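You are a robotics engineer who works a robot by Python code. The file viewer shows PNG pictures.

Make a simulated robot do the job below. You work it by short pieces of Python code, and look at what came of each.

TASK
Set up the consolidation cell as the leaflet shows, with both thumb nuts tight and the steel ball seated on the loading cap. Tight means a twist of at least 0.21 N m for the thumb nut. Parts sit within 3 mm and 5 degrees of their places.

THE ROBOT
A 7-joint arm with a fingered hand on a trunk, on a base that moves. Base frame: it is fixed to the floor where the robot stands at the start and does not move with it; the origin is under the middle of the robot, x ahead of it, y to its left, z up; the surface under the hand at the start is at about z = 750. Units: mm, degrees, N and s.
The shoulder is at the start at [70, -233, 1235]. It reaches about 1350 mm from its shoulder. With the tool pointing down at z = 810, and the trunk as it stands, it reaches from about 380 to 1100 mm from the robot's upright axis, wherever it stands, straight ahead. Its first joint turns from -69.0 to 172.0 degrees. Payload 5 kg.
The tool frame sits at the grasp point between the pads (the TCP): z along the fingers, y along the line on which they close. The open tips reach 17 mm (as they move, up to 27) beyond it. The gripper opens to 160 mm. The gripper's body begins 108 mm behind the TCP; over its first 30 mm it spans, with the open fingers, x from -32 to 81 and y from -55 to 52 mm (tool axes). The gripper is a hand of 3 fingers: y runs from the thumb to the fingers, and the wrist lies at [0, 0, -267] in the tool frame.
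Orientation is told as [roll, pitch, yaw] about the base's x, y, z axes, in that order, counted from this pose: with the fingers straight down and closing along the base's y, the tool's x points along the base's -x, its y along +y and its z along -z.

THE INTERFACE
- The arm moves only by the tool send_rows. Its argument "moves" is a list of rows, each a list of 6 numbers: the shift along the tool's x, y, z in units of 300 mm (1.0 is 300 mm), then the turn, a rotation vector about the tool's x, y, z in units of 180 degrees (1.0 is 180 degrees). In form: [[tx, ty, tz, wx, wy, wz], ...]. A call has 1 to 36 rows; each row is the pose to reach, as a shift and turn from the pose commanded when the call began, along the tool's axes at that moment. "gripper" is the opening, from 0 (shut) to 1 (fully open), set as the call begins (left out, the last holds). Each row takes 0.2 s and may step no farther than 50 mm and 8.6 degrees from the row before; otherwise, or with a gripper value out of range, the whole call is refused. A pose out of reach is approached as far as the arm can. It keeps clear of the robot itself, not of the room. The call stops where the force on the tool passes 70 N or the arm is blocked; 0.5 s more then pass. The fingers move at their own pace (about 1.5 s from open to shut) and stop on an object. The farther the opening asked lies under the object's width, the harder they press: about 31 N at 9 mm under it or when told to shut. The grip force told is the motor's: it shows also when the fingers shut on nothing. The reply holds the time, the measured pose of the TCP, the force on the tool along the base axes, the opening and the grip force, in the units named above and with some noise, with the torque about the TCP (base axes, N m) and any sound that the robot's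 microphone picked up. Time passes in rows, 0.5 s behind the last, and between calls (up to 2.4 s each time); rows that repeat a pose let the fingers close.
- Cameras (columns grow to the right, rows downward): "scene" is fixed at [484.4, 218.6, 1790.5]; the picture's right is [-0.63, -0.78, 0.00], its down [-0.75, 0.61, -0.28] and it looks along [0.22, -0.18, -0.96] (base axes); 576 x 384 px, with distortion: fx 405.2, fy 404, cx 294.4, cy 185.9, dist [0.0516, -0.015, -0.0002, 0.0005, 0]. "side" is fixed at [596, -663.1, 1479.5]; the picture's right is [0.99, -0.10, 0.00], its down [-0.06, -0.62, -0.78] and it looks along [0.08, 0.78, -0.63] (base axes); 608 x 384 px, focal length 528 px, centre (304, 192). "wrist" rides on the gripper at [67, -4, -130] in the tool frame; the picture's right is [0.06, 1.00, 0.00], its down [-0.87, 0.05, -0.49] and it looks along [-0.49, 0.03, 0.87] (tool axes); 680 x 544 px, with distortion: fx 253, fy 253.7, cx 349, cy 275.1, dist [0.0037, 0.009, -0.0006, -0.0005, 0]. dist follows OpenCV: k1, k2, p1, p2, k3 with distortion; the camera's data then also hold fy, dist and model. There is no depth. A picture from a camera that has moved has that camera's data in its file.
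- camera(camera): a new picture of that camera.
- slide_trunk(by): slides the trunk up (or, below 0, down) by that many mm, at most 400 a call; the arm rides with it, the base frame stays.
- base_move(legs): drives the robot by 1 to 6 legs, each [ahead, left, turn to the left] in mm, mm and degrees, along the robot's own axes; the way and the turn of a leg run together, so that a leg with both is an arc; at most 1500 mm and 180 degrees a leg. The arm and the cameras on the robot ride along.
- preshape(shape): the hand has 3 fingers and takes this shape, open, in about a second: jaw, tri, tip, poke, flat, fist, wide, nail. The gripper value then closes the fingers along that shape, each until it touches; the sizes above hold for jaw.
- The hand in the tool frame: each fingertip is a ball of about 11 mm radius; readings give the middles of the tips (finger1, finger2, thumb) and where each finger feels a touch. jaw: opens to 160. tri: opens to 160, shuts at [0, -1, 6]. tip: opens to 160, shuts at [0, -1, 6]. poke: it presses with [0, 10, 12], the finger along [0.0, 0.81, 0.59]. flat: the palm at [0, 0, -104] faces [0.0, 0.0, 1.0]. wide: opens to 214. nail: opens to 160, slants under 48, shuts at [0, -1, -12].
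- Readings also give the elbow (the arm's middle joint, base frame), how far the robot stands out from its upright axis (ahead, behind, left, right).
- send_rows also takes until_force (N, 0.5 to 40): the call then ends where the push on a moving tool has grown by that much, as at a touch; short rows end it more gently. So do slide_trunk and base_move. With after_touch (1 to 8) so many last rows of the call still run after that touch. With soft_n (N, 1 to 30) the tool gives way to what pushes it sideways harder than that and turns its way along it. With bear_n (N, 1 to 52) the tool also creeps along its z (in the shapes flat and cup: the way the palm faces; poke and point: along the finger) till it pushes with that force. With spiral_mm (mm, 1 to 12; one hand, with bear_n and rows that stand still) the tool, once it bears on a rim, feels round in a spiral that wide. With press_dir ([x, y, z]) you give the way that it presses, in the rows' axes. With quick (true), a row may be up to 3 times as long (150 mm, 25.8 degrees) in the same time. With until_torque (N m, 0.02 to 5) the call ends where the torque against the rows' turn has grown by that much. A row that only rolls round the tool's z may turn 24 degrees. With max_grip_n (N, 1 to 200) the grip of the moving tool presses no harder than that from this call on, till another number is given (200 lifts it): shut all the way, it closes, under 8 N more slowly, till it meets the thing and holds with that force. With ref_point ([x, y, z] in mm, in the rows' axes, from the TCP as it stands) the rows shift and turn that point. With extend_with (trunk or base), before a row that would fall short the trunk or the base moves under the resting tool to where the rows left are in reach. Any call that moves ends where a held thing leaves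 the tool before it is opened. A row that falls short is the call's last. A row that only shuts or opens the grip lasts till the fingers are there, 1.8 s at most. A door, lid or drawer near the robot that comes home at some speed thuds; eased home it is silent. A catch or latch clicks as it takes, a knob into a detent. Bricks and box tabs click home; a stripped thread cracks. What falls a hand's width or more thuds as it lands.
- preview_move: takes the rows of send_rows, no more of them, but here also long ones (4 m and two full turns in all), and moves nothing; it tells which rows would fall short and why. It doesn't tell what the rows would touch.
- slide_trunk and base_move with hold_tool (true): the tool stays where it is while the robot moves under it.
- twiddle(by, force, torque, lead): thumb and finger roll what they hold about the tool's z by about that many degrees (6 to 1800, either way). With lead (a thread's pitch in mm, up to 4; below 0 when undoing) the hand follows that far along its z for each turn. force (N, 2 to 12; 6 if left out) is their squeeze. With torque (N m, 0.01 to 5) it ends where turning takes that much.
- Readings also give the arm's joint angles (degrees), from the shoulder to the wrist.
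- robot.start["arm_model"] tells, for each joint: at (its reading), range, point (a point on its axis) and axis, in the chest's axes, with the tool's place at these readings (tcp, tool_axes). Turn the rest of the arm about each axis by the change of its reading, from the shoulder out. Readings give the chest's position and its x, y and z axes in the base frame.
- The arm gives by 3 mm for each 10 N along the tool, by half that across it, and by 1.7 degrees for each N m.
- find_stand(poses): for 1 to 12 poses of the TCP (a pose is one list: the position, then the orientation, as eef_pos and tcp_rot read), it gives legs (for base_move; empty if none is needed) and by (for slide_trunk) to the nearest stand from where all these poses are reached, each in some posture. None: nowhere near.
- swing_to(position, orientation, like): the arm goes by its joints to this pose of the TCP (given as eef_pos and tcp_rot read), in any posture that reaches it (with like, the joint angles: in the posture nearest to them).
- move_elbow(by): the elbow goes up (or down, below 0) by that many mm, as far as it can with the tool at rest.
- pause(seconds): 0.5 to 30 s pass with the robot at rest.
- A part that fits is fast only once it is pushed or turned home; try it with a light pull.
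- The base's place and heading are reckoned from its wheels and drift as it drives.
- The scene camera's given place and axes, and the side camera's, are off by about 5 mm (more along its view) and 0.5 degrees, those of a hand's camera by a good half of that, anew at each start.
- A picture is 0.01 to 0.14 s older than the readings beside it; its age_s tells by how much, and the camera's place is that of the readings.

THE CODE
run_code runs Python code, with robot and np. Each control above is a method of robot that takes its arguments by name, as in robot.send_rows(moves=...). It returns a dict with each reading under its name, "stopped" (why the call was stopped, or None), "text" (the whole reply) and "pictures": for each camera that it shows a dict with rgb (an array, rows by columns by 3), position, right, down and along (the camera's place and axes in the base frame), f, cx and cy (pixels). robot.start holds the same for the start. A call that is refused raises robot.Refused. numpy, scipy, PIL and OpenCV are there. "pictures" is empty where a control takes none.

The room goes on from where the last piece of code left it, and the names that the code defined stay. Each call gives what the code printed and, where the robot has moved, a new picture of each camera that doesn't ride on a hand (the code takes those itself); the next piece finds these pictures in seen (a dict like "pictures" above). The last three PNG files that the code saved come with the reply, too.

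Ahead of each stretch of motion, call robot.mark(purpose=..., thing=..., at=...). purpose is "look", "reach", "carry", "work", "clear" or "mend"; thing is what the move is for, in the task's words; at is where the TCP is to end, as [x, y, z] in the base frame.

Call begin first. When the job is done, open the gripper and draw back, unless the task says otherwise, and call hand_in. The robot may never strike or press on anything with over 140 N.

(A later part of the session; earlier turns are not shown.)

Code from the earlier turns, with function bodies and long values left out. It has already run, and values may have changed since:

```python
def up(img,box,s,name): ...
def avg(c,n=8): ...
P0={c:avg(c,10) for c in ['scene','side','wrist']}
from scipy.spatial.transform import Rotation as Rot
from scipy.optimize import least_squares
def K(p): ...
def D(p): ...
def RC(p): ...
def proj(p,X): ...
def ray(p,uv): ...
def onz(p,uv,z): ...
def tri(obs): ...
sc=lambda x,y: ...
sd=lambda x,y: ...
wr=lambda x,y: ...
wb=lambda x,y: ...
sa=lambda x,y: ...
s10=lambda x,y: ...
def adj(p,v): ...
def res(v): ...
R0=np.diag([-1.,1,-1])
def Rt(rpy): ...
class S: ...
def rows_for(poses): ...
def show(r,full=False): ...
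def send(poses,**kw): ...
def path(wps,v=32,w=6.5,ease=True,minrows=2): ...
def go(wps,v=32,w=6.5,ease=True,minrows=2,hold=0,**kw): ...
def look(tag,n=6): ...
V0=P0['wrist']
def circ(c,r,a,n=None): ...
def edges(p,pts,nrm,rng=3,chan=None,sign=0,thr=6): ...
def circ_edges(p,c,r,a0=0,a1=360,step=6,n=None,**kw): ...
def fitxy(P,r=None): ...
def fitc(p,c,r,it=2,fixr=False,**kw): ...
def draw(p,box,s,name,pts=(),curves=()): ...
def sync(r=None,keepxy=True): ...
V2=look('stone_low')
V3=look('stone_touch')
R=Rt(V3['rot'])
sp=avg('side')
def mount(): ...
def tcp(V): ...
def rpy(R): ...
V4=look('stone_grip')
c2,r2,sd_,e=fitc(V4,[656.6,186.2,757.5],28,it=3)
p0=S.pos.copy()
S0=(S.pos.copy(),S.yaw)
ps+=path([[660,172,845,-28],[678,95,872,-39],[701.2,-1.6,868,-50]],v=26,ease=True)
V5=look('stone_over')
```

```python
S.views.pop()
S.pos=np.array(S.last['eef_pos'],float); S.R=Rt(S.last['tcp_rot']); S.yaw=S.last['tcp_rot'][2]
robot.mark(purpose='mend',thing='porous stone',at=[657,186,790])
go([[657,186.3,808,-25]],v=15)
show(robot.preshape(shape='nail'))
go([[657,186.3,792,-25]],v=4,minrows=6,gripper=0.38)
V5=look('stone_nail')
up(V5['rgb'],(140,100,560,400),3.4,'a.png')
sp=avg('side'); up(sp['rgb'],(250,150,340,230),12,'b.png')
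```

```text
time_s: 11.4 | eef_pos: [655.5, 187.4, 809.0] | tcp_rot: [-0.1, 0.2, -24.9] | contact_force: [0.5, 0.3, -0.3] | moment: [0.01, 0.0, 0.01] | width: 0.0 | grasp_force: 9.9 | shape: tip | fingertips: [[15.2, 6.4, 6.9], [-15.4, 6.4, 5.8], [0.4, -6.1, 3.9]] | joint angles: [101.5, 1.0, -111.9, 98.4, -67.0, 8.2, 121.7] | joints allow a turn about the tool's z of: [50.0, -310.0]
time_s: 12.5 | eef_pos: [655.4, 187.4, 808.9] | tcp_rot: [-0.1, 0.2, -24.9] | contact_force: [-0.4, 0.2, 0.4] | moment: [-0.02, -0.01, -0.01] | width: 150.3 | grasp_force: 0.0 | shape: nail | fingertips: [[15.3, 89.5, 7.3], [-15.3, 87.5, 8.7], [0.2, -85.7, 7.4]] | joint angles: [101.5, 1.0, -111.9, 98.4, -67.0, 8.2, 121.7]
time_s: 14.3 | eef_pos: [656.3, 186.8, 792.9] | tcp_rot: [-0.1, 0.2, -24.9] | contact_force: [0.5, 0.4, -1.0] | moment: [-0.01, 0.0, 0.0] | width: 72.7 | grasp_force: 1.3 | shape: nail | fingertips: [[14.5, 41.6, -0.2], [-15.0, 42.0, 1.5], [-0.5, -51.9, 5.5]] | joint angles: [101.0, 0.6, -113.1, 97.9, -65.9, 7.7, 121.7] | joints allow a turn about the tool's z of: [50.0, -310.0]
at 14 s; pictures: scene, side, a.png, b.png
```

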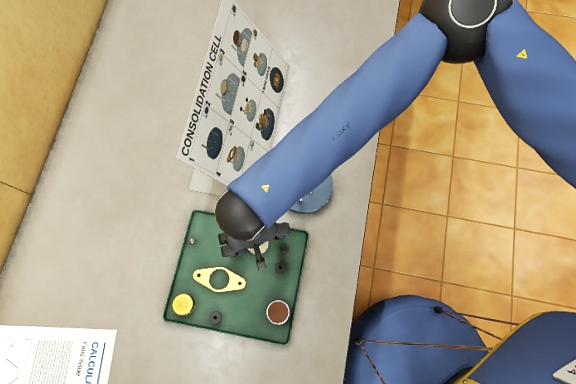

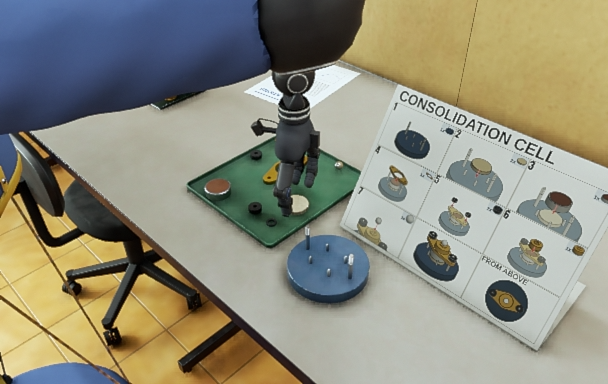

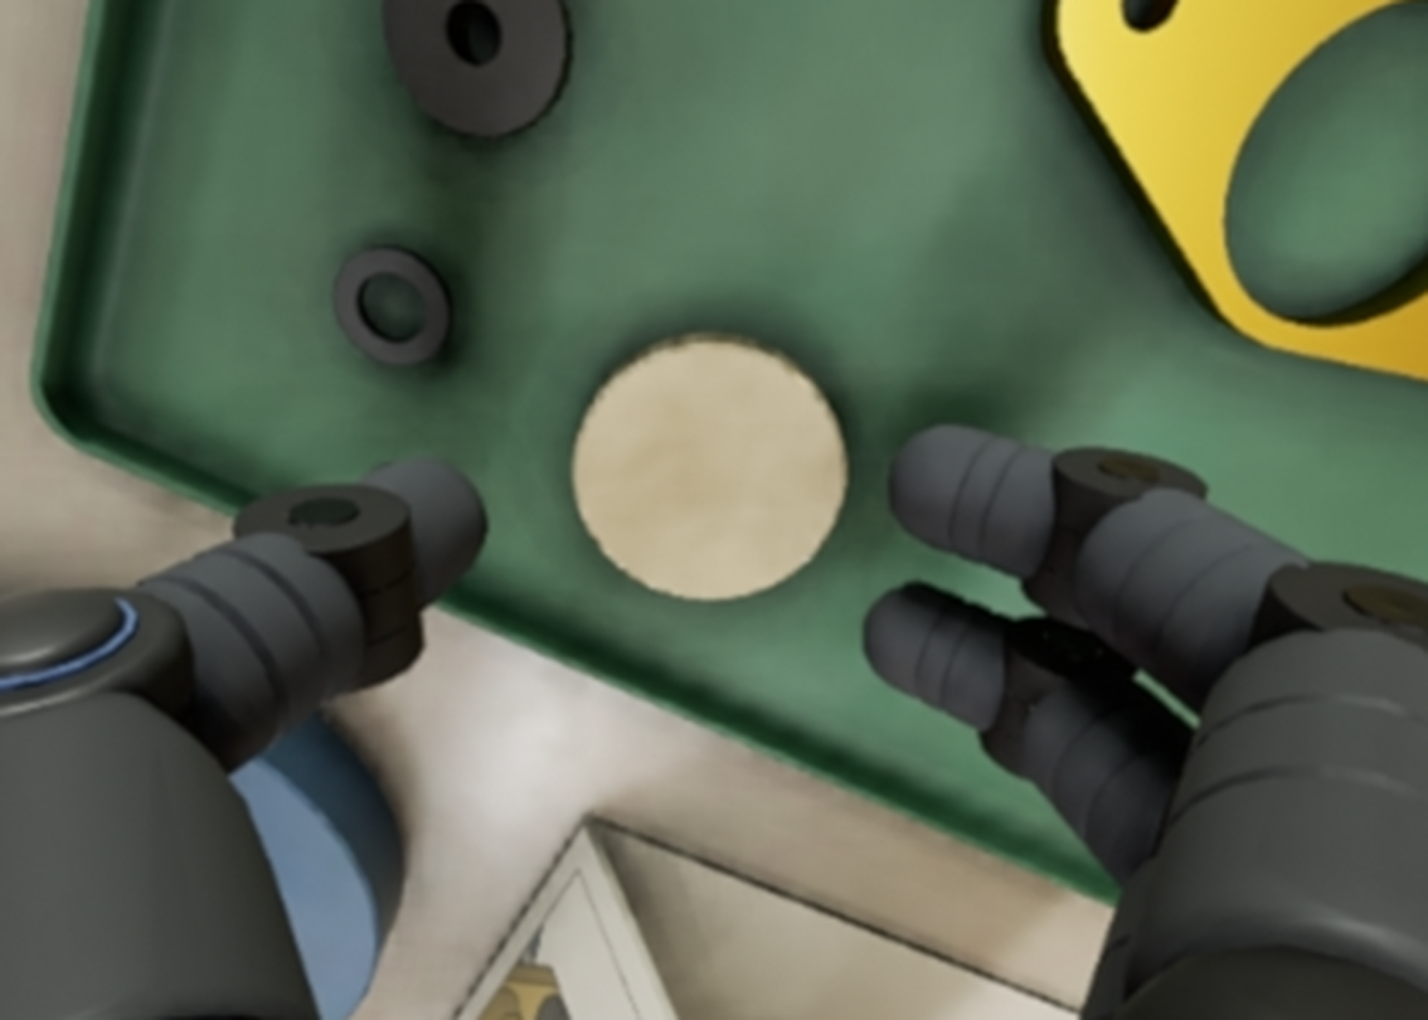

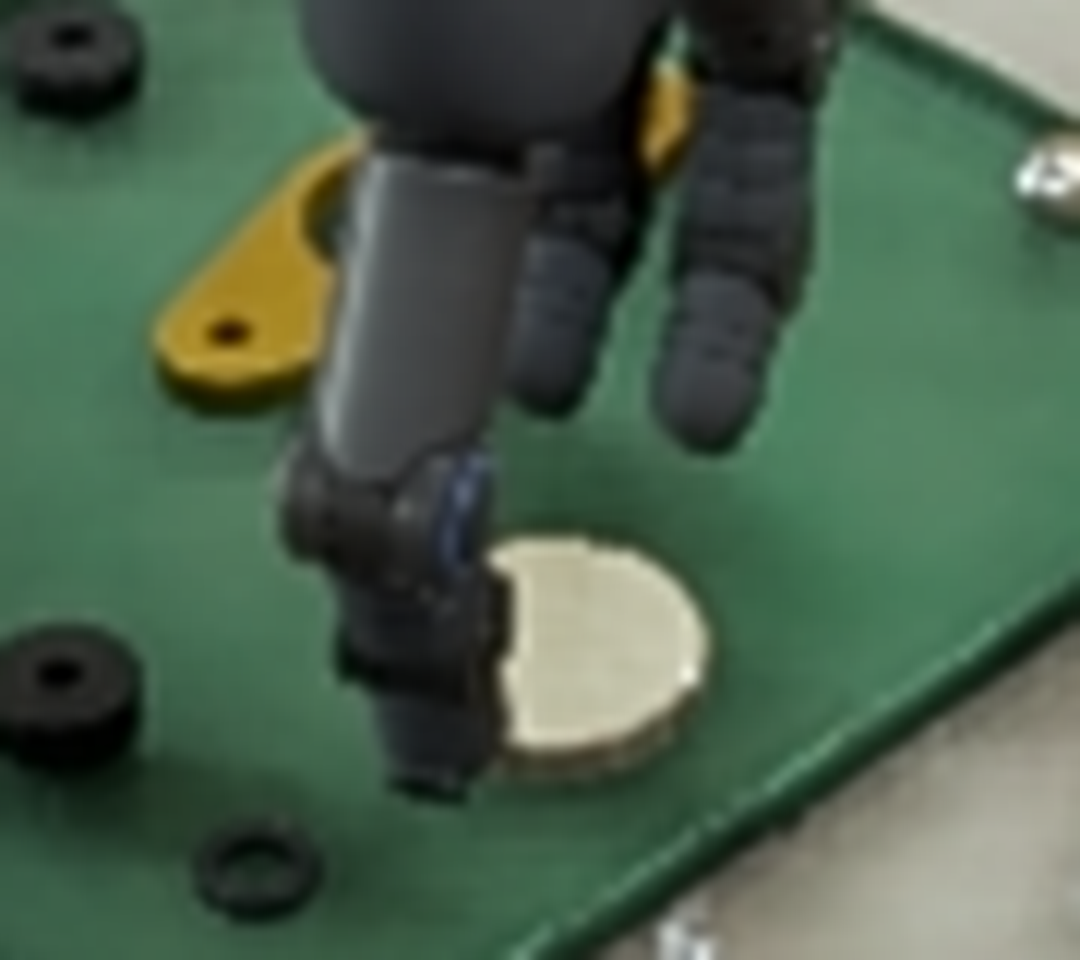

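```python
show(robot.pause(seconds=0.5))
S.views.pop()
V5=look('stone_nail')
up(V5['rgb'],(140,100,560,400),3.4,'a.png')
sp=avg('side'); up(sp['rgb'],(250,150,340,230),12,'b.png')
```

```text
time_s: 14.9 | eef_pos: [656.3, 186.8, 792.9] | tcp_rot: [-0.1, 0.2, -24.9] | contact_force: [0.1, -0.9, 0.8] | mean force: [-0.24, -0.1, 0.36] | moment: [0.0, 0.0, 0.0] | width: 61.8 | grasp_force: 0.0 | shape: nail | fingertips: [[14.7, 38.7, -2.9], [-15.2, 39.4, -1.9], [0.4, -42.1, 0.6]] | joint angles: [101.0, 0.6, -113.1, 98.0, -65.9, 7.7, 121.7]
at 15 s; pictures: scene, side, a.png, b.png
```

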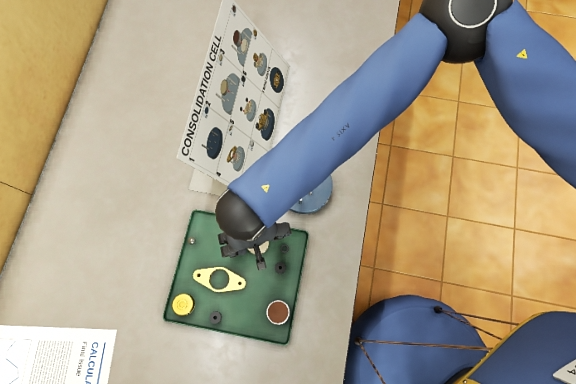

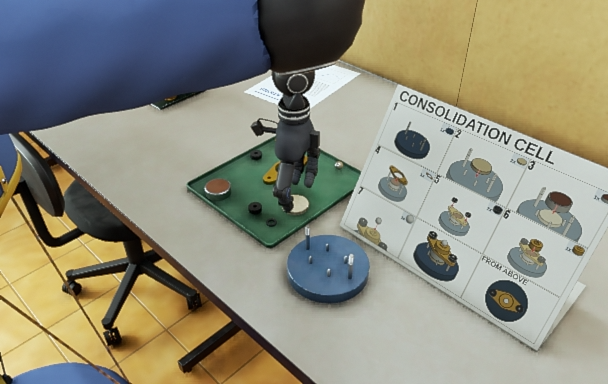

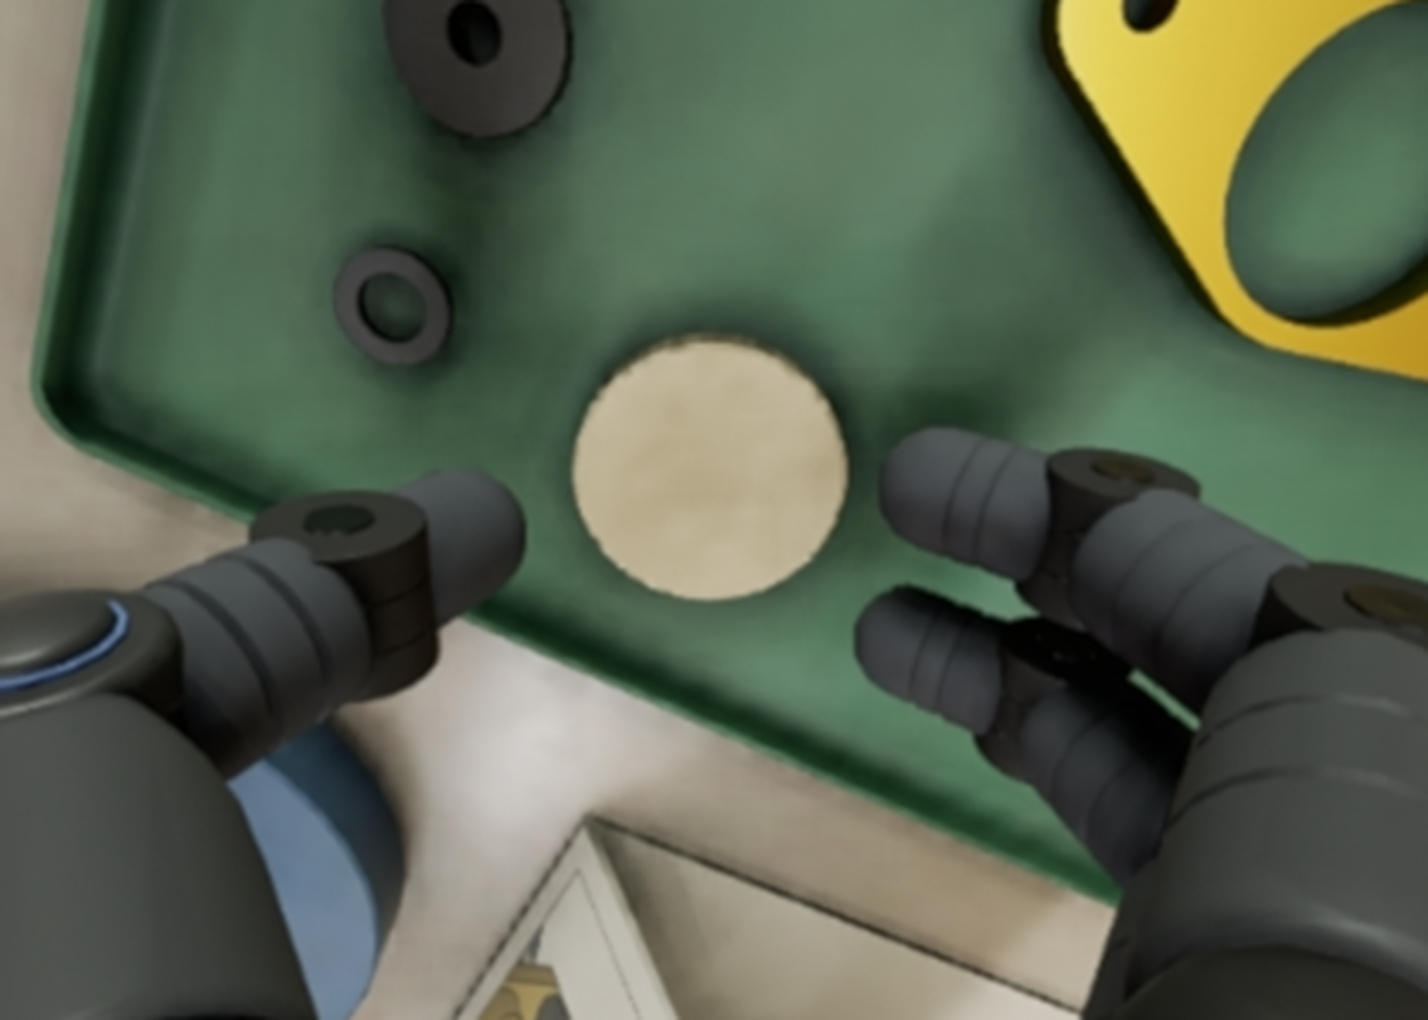

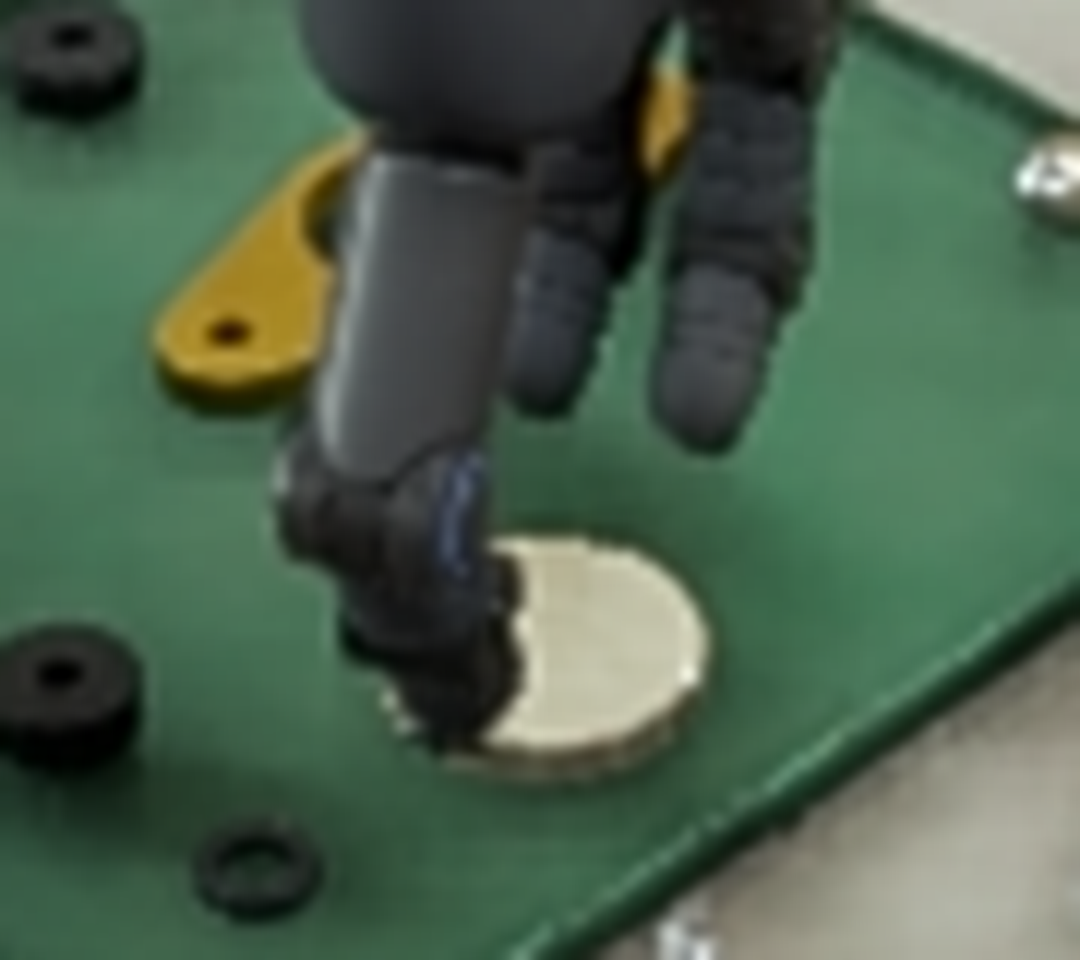

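```python
def lin(p):
    q=dict(p); x=p['rgb']/255.; q['rgb']=255*np.where(x<=.04045,x/12.92,((x+.055)/1.055)**2.4); return q
t0,Qm=mount(); print(t0)
def cam_at(V,pos,R,t=None,Q=None):
    t=TM if t is None else t; Q=Qm if Q is None else Q
    q=dict(V); q['position']=np.array(pos,float)+R@t; M=(R@Q).T; q['right'],q['down'],q['along']=M; return q
def fit3(p,e,c,r,n=None):
    def f(v):
        return np.linalg.norm(onz(p,e,v[2])[:,:2]-v[:2],axis=1)-r
    s=least_squares(f,np.array(c,float),loss='soft_l1',f_scale=.15); return s.x,np.std(s.fun)
for V in S.views:
    R=Rt(V['rot']); p=cam_at(lin(V),V['eef'],R,t0)
    c2,r2,sd_,e=fitc(p,[657,186.5,757.5],28,it=3,rng=4,step=3,thr=3)
    if V['tag']=='stone_grip':
        rr=np.linalg.norm(onz(p,e,757.5)[:,:2]-c2[:2],axis=1); e=e[rr>np.median(rr)-0.15]
    c3,s3=fit3(p,e,c2,28)
    print(V['tag'],c2.round(2),round(r2,2),c3.round(2),round(s3,2),'tool',(R.T@(c3-V['eef'])).round(2),'eef-cmd',(V['eef']-V['cmd'][0]).round(1) if 'cmd' in V else '')
```

```text
[  65.35405584   -4.68652138 -130.19345096]
start [657.95 186.67 757.5 ] 27.7 [658.38 187.28 753.44] 0.22 tool [ 23.06  54.42 264.79] eef-cmd 
stone_hover [656.13 185.35 757.5 ] 27.82 [656.51 185.19 756.1 ] 0.16 tool [-1.28 -1.17 94.09] eef-cmd [-0.8 -0.2  0.2]
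stone_low [656.19 185.78 757.5 ] 27.45 [657.36 185.31 754.68] 0.25 tool [-1.7  -1.06 18.42] eef-cmd [-0.7  0.7 -1.9]
stone_touch [656.57 187.21 757.5 ] 27.67 [657.25 186.94 755.85] 0.21 tool [-1.19 -1.18 16.65] eef-cmd [-0.3  2.2 10.5]
stone_grip [656.37 186.96 757.5 ] 27.61 [657.   186.85 756.12] 0.11 tool [-1.12 -1.05 16.78] eef-cmd [-0.5  2.   0.2]
stone_nail [656.41 185.49 757.5 ] 27.7 [657.05 185.23 755.74] 0.15 tool [-1.47 -1.04 37.15] eef-cmd [-0.7  0.5  0.9]
at 15 s; pictures: none, as the robot has not moved
```

```python
TM=t0+np.array([2.45,2.1,-6.7])
def tcam(V):   # camera in the tool frame
    return cam_at(V,np.zeros(3),np.eye(3))
def wcam(V):   # camera in the base frame, from the readings
    return cam_at(V,V['eef'],Rt(V['rot']))
robot.mark(purpose='reach',thing='porous stone',at=[656.5,187.6,761])
go([[656.5,187.6,772,-25]],v=7,gripper=0.355)
go([[656.5,187.6,752,-25]],v=2.5,ease=False,until_force=2.5)
V6=look('stone_nail_touch')
up(V6['rgb'],(220,160,480,360),5,'a.png')
sp=avg('side'); up(sp['rgb'],(250,160,340,240),12,'b.png')
```

```text
time_s: 16.2 | eef_pos: [654.6, 188.4, 772.7] | tcp_rot: [-0.1, 0.2, -24.9] | contact_force: [-0.3, 0.6, 0.3] | moment: [0.02, 0.01, -0.01] | width: 56.3 | grasp_force: 0.1 | shape: nail | fingertips: [[16.2, 37.4, -5.6], [-14.8, 37.7, -5.0], [0.3, -40.2, -5.6]] | joint angles: [99.5, 0.2, -113.9, 97.1, -65.4, 6.5, 121.2] | joints allow a turn about the tool's z of: [50.0, -310.0]
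time_s: 18.1 | eef_pos: [656.9, 189.0, 761.3] | tcp_rot: [-0.2, 0.2, -24.9] | contact_force: [-0.4, 0.3, 1.4] | moment: [-0.06, 0.05, 0.0] | width: 56.8 | grasp_force: 0.1 | shape: nail | fingertips: [[15.2, 39.4, -5.1], [-15.4, 39.1, -4.9], [-0.4, -39.8, -7.1]] | touch: [-, -, [-3.7, -36.9, 7.4]] | joint angles: [98.6, 0.0, -114.2, 96.7, -65.2, 5.7, 121.0] | joints allow a turn about the tool's z of: [50.0, -310.0] | stopped in row 7: the force on the tool changed by as much as was asked; the commanded pose now lies on the row's line, as far along as the tool got
at 18 s; pictures: scene, side, a.png, b.png
```

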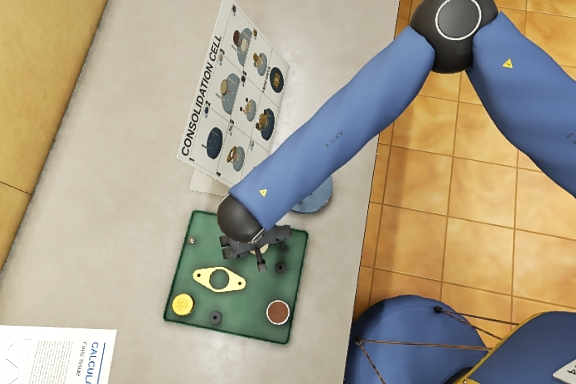

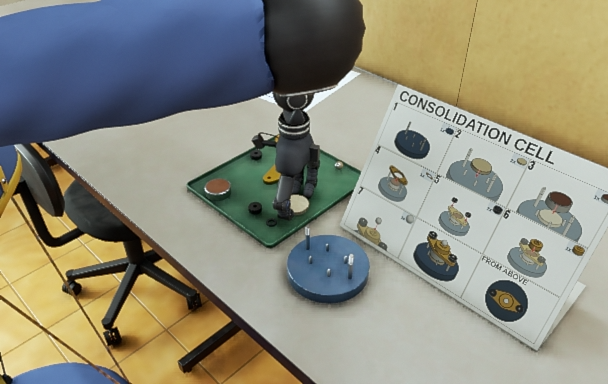

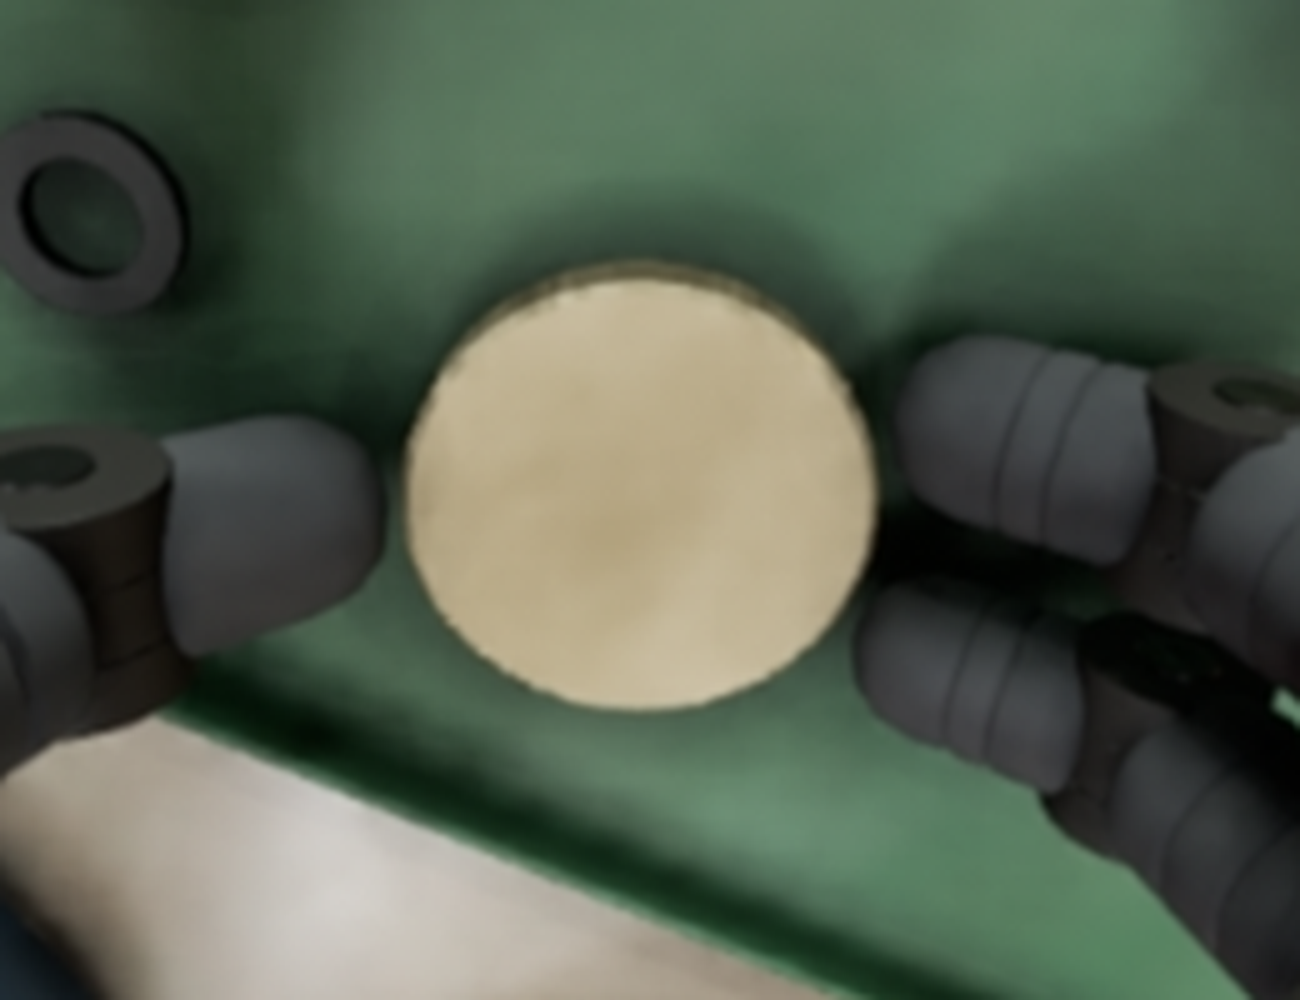

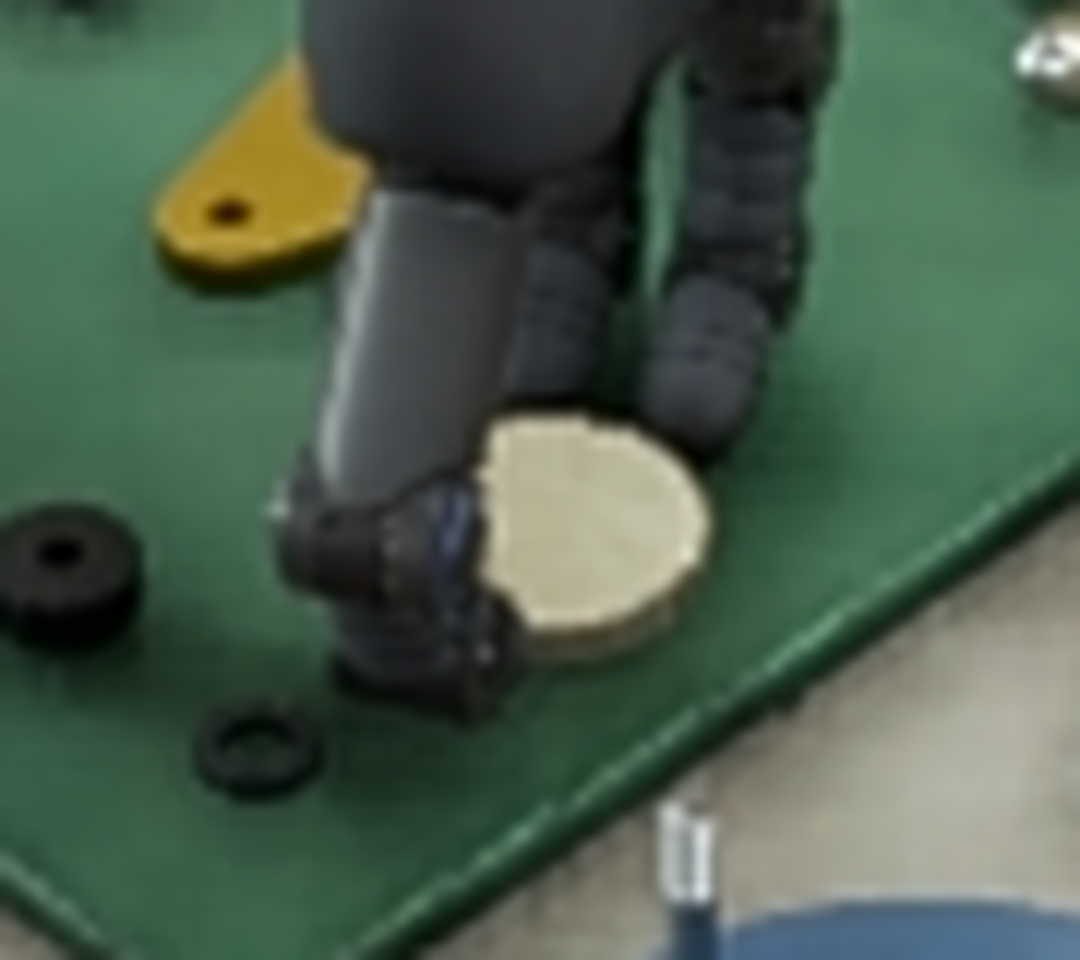

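```python
sync()
go([[*S.pos,-25]],minrows=7,gripper=51.5/160,bear_n=4,max_grip_n=6)
V7=look('stone_nail_2')
up(V7['rgb'],(220,160,480,360),5,'a.png')
```

```text
time_s: 20.8 | eef_pos: [655.6, 188.0, 757.8] | tcp_rot: [0.0, 0.2, -24.9] | contact_force: [-0.9, 0.3, 2.1] | mean force: [0.02, 0.6, 2.64] | moment: [0.07, -0.03, -0.03] | width: 51.5 | grasp_force: 1.3 | shape: nail | fingertips: [[15.2, 34.7, -9.2], [-15.3, 35.0, -8.8], [-0.2, -36.0, -10.3]] | touch: [[13.4, 29.0, 0.7], [-11.0, 27.4, -6.2], [-0.1, -26.4, -5.6]] | joint angles: [98.2, 0.1, -114.3, 96.6, -65.0, 5.3, 120.8] | joints allow a turn about the tool's z of: [50.0, -310.0]
at 21 s; pictures: scene, side, a.png
```

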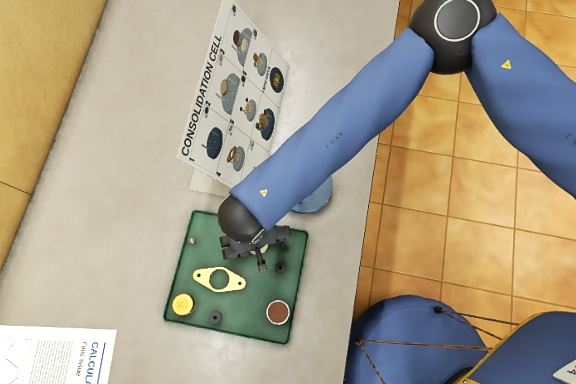

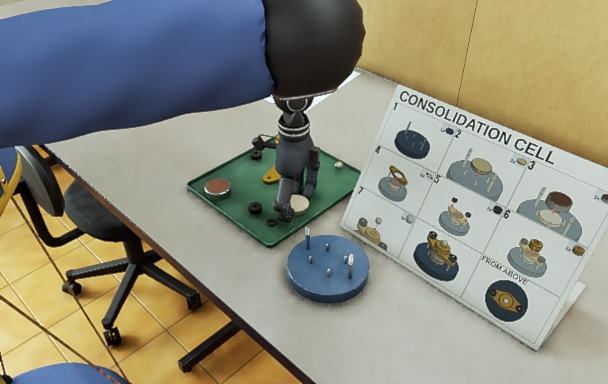

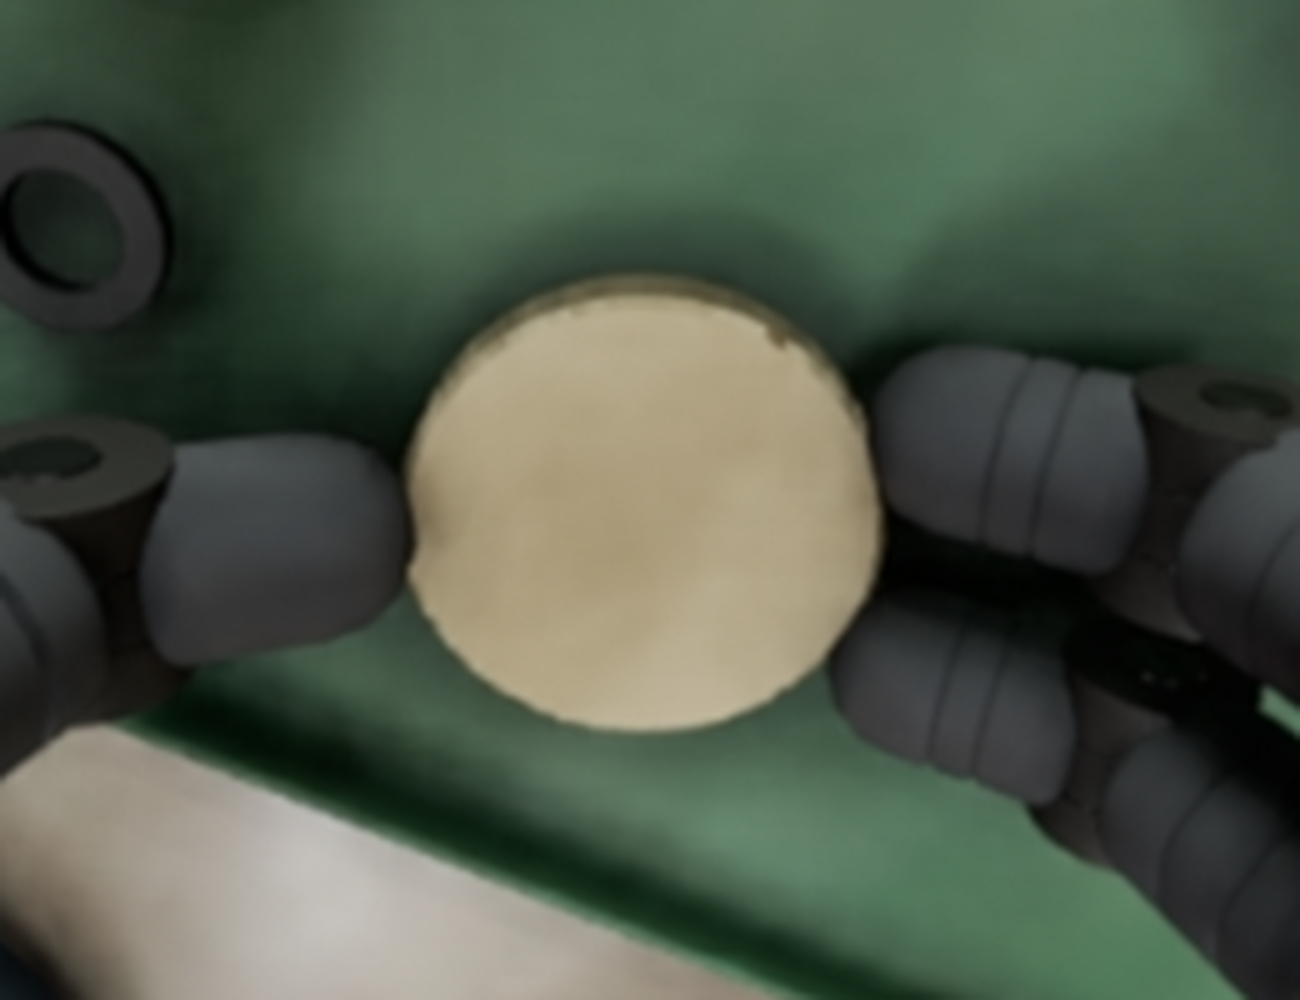

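```python
sync()
go([[*S.pos,-25]],minrows=6,gripper=0,bear_n=5,max_grip_n=8)
V7=look('stone_nail_3')
up(V7['rgb'],(220,160,480,360),5,'a.png')
sp=avg('side'); up(sp['rgb'],(250,160,340,240),12,'b.png')
```

```text
time_s: 23.2 | eef_pos: [656.3, 189.0, 755.9] | tcp_rot: [0.0, 0.2, -24.9] | contact_force: [-1.3, -0.8, 5.2] | mean force: [-0.62, 0.35, 4.51] | moment: [0.05, 0.02, 0.01] | width: 50.2 | grasp_force: 5.6 | shape: nail | fingertips: [[14.6, 35.7, -9.6], [-14.5, 35.1, -10.5], [0.2, -35.6, -12.3]] | touch: [[12.0, 28.9, -1.9], [-12.3, 27.8, -4.5], [0.5, -25.9, -8.0]] | joint angles: [98.1, 0.1, -114.4, 96.5, -64.9, 5.2, 120.7] | joints allow a turn about the tool's z of: [50.0, -310.0]
at 23 s; pictures: scene, side, a.png, b.png
```

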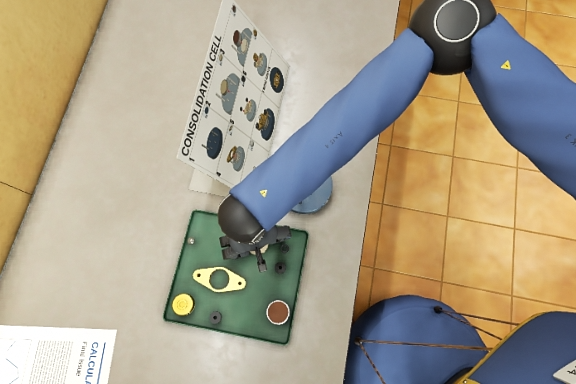

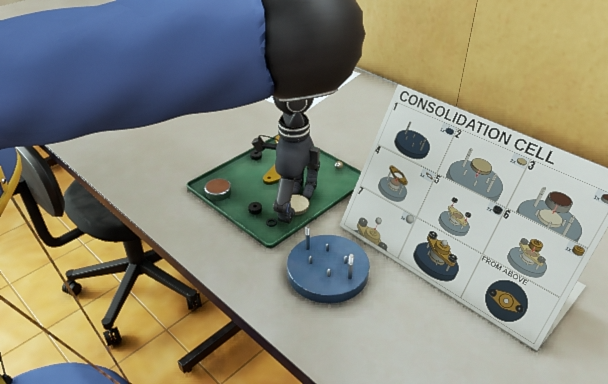

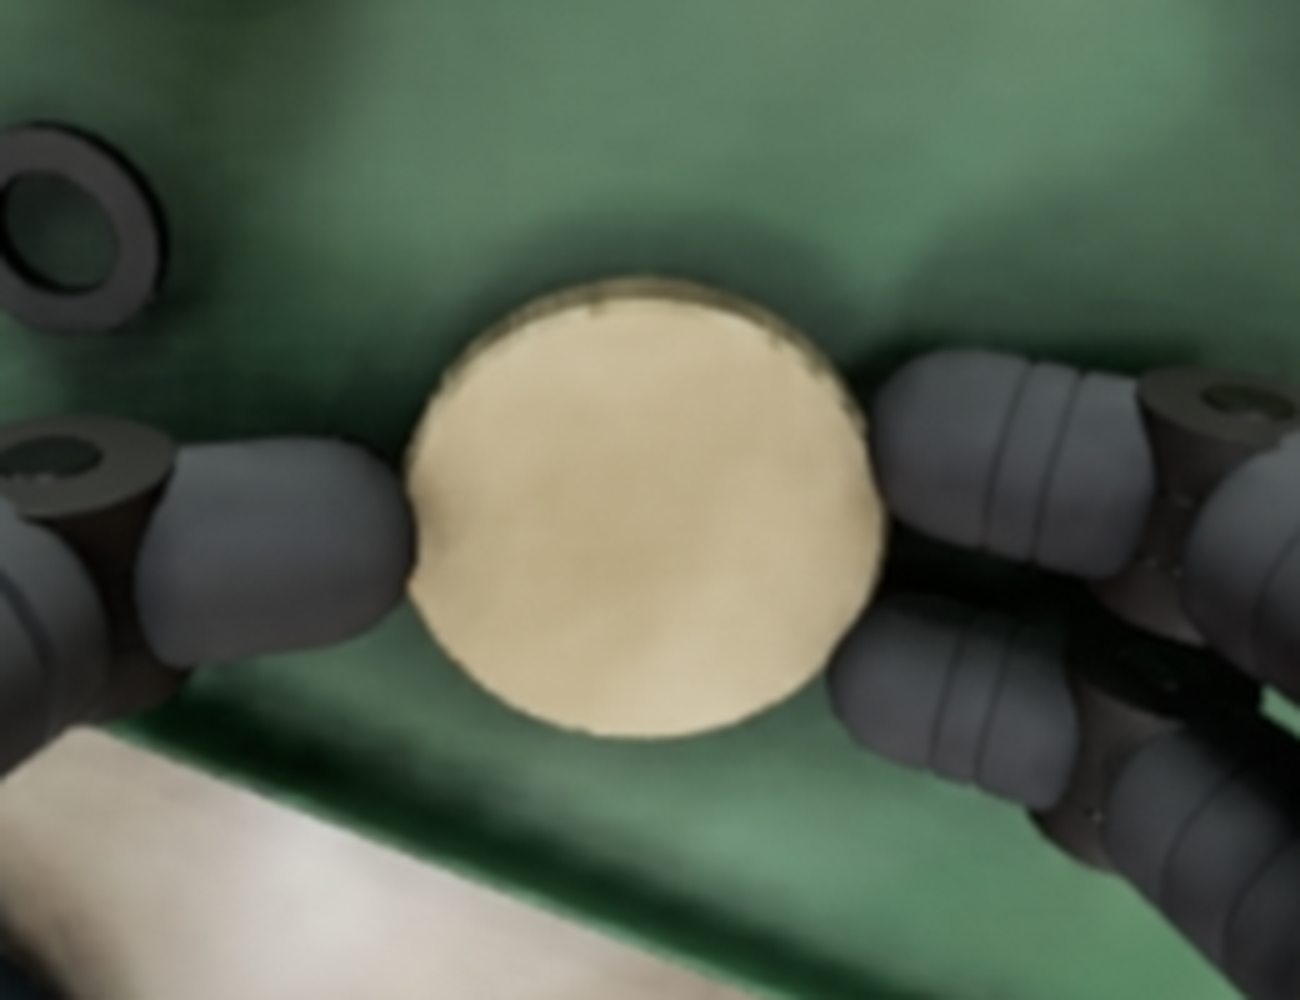

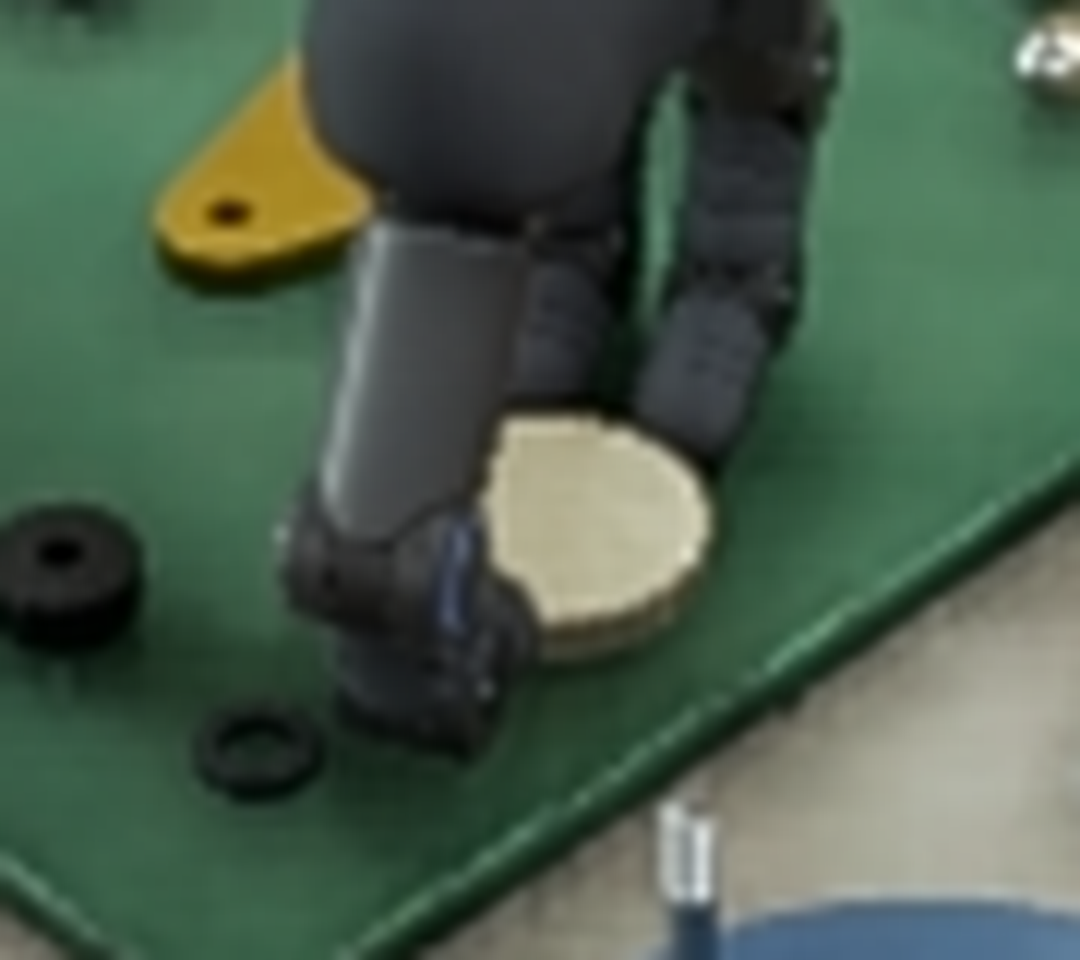

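```python
sync(); S.pos[2]-=1.2
robot.mark(purpose='carry',thing='porous stone',at=[701,-2,783])
p0=S.pos.copy()
send([(p0+[0,0,d],S.R) for d in (1.5,4,8,13,18)])
V8=look('stone_lift')
up(V8['rgb'],(220,160,480,360),5,'a.png')
sp=avg('side'); up(sp['rgb'],(250,160,340,240),12,'b.png')
```

```text
time_s: 24.6 | eef_pos: [656.3, 188.5, 762.8] | tcp_rot: [-0.1, 0.2, -24.9] | contact_force: [-1.5, 0.1, 0.4] | moment: [0.01, 0.0, -0.04] | width: 36.4 | grasp_force: 0.0 | shape: nail | fingertips: [[14.5, 28.4, -12.0], [-14.0, 28.1, -11.9], [-0.1, -26.5, -13.0]] | joint angles: [98.5, 0.2, -113.7, 96.8, -65.6, 5.7, 120.9] | joints allow a turn about the tool's z of: [50.0, -310.0] | stopped in row 5: the held thing left the tool; the commanded pose is now the measured one
at 26 s; pictures: scene, side, a.png, b.png
```

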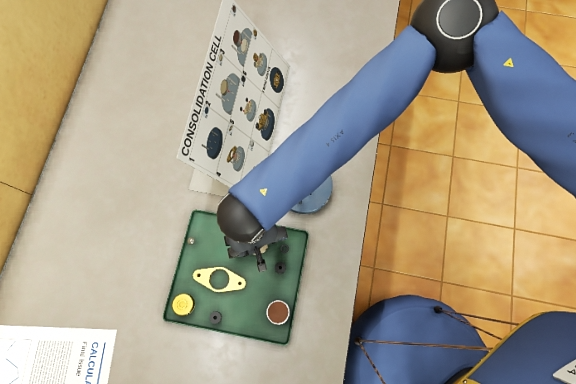

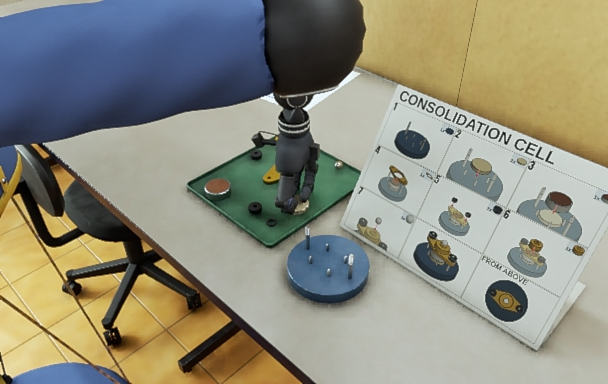

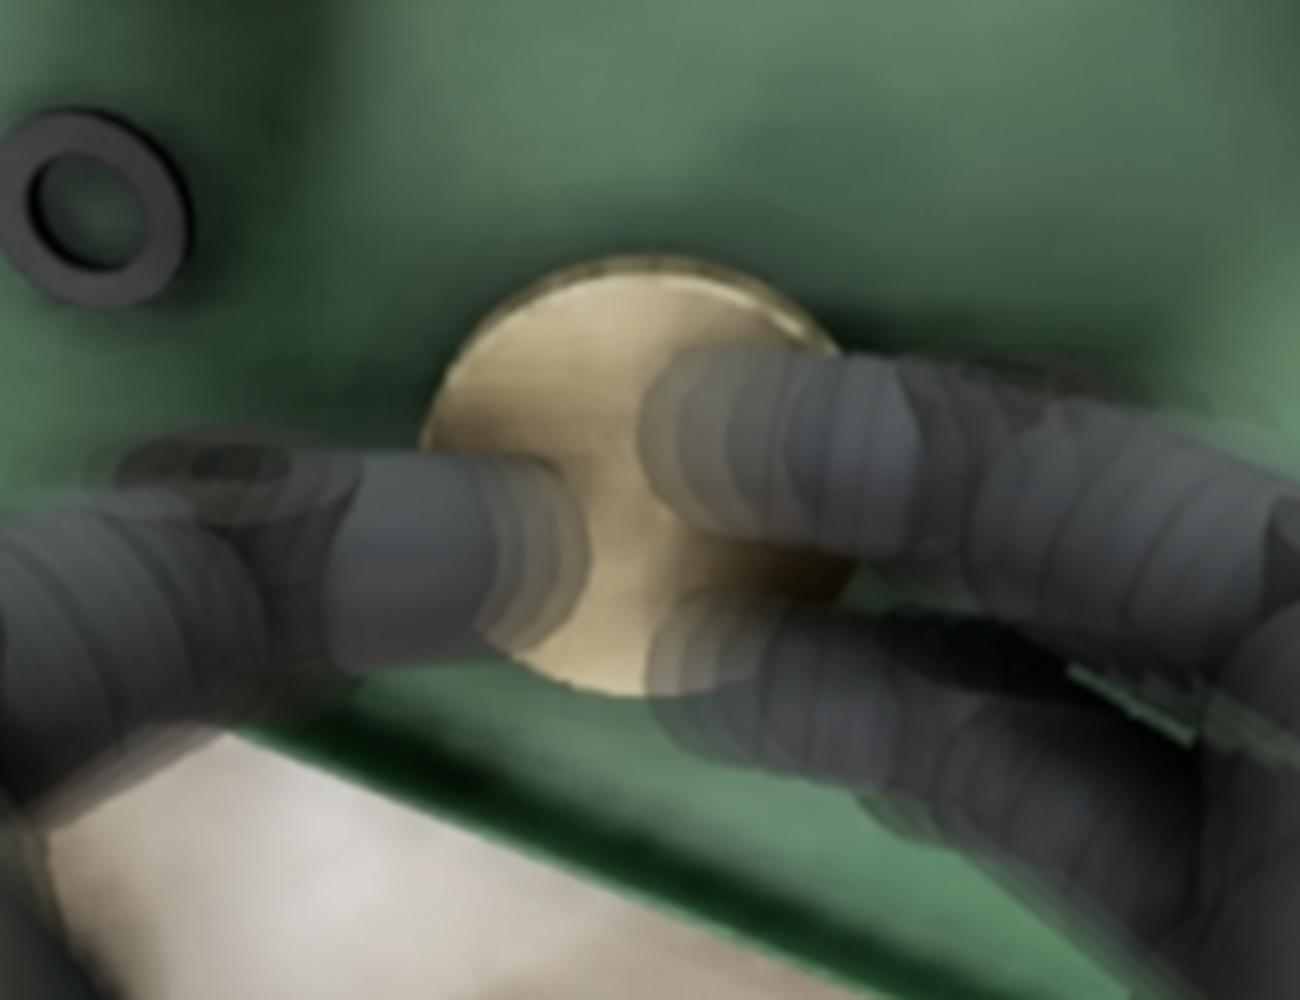

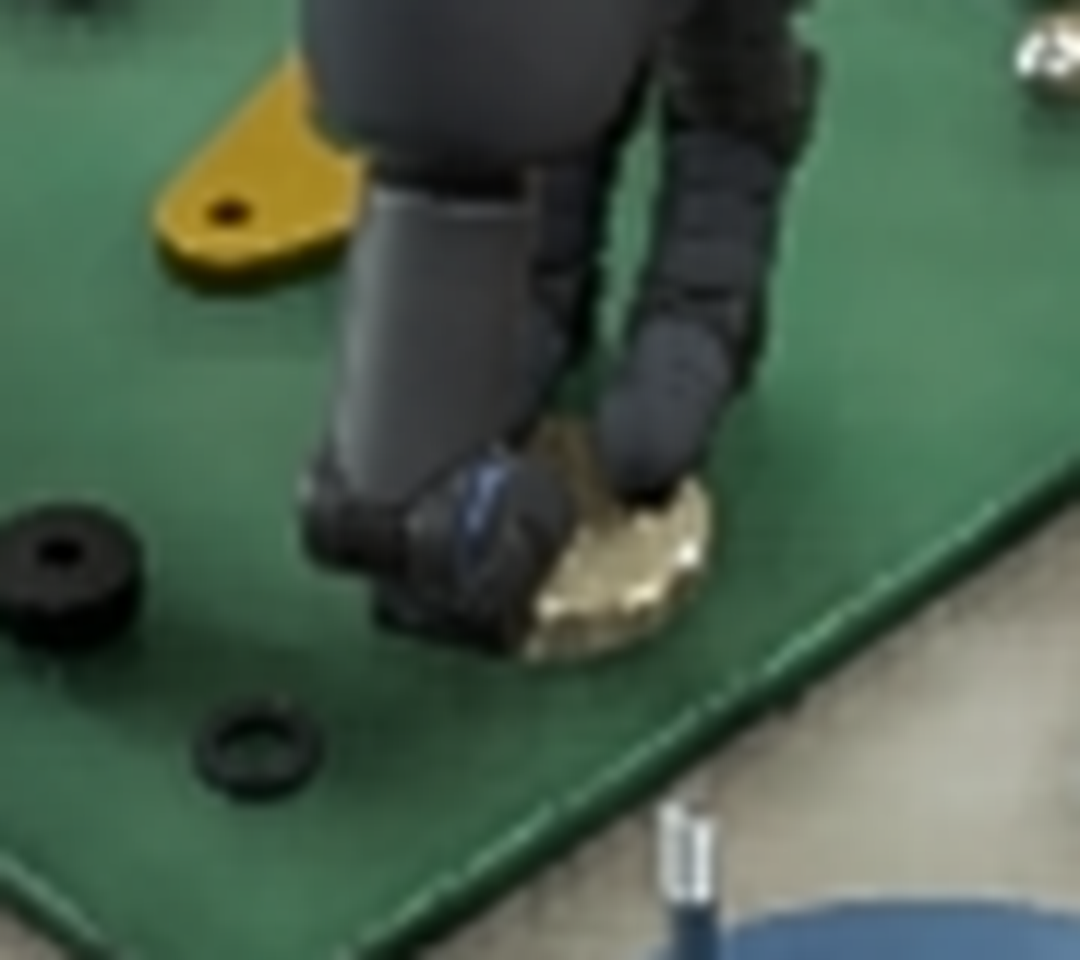

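```python
S.views.pop()
S.pos=np.array(S.last['eef_pos'],float); S.R=Rt(S.last['tcp_rot']); S.yaw=S.last['tcp_rot'][2]
VV={v['tag']:v for v in S.views}
def onx(p,uv,x):
    d=ray(p,uv); t=(x-p['position'][0])/d[:,0]; return p['position']+d*t[:,None]
z5=lambda x,y:(220+x/5-.5,160+y/5-.5)
for tag,pts in [('stone_grip',[(z5(205,457),11),(z5(1155,368),25)]),('stone_nail_3',[(z5(45,457),11),(z5(1250,403),25)]),('stone_touch',[(z5(112,455),11),(z5(1240,378),25)])]:
    for uv,x in pts: print(tag,onx(tcam(VV[tag]),uv,x).round(1),onx(tcam(VV[tag]),uv,x+2).round(1))
for tag in ['stone_touch','stone_grip','stone_nail_touch','stone_nail_2','stone_nail_3']:
    p=tcam(lin(VV[tag])); c=np.array([1,1,{'stone_touch':10,'stone_grip':10,'stone_nail_touch':-2}.get(tag,-6)],float)
    c2,r2,sd_,e=fitc(p,c,28,it=3,rng=4,step=3,thr=3)
    rr=np.linalg.norm(onz(p,e,c[2])[:,:2]-c2[:2],axis=1); e=e[rr>np.median(rr)-0.2]
    print(tag,fit3(p,e,c2,28)[0].round(2),VV[tag]['eef'])
g=lambda im:(255*(im/255.)**0.55).astype(np.uint8)
up(g(P0['side']['rgb']),(270,50,350,160),10,'a.png')
up(g(P0['scene']['rgb']),(195,170,265,245),14,'b.png')
up(g(VV['stone_grip']['rgb']),(220,160,480,360),5,'c.png')
```

```text
stone_grip [[ 11.  -45.3 -15.7]] [[ 13.  -43.8 -19.9]]
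stone_grip [[ 25.   53.5 -10.4]] [[ 27.   50.8 -16.3]]
stone_nail_3 [[ 11.  -60.8 -17.9]] [[ 13.  -58.8 -22.1]]
stone_nail_3 [[ 25.   59.8 -19.3]] [[ 27.   56.9 -24.8]]
stone_touch [[ 11.  -54.6 -16.5]] [[ 13.  -52.7 -20.7]]
stone_touch [[ 25.   61.9 -12. ]] [[ 27.   58.8 -17.8]]
stone_touch [1.43 0.94 9.62] [656.7 188.5 772.5]
stone_grip [1.43 1.1  9.85] [656.5 188.3 772.9]
stone_nail_touch [ 0.33  0.74 -1.98] [656.9 189.  761.3]
stone_nail_2 [-0.    0.96 -6.22] [655.6 188.  757.8]
stone_nail_3 [ 0.05  0.93 -7.76] [656.3 189.  755.9]
at 26 s; pictures: a.png, b.png, c.png
```

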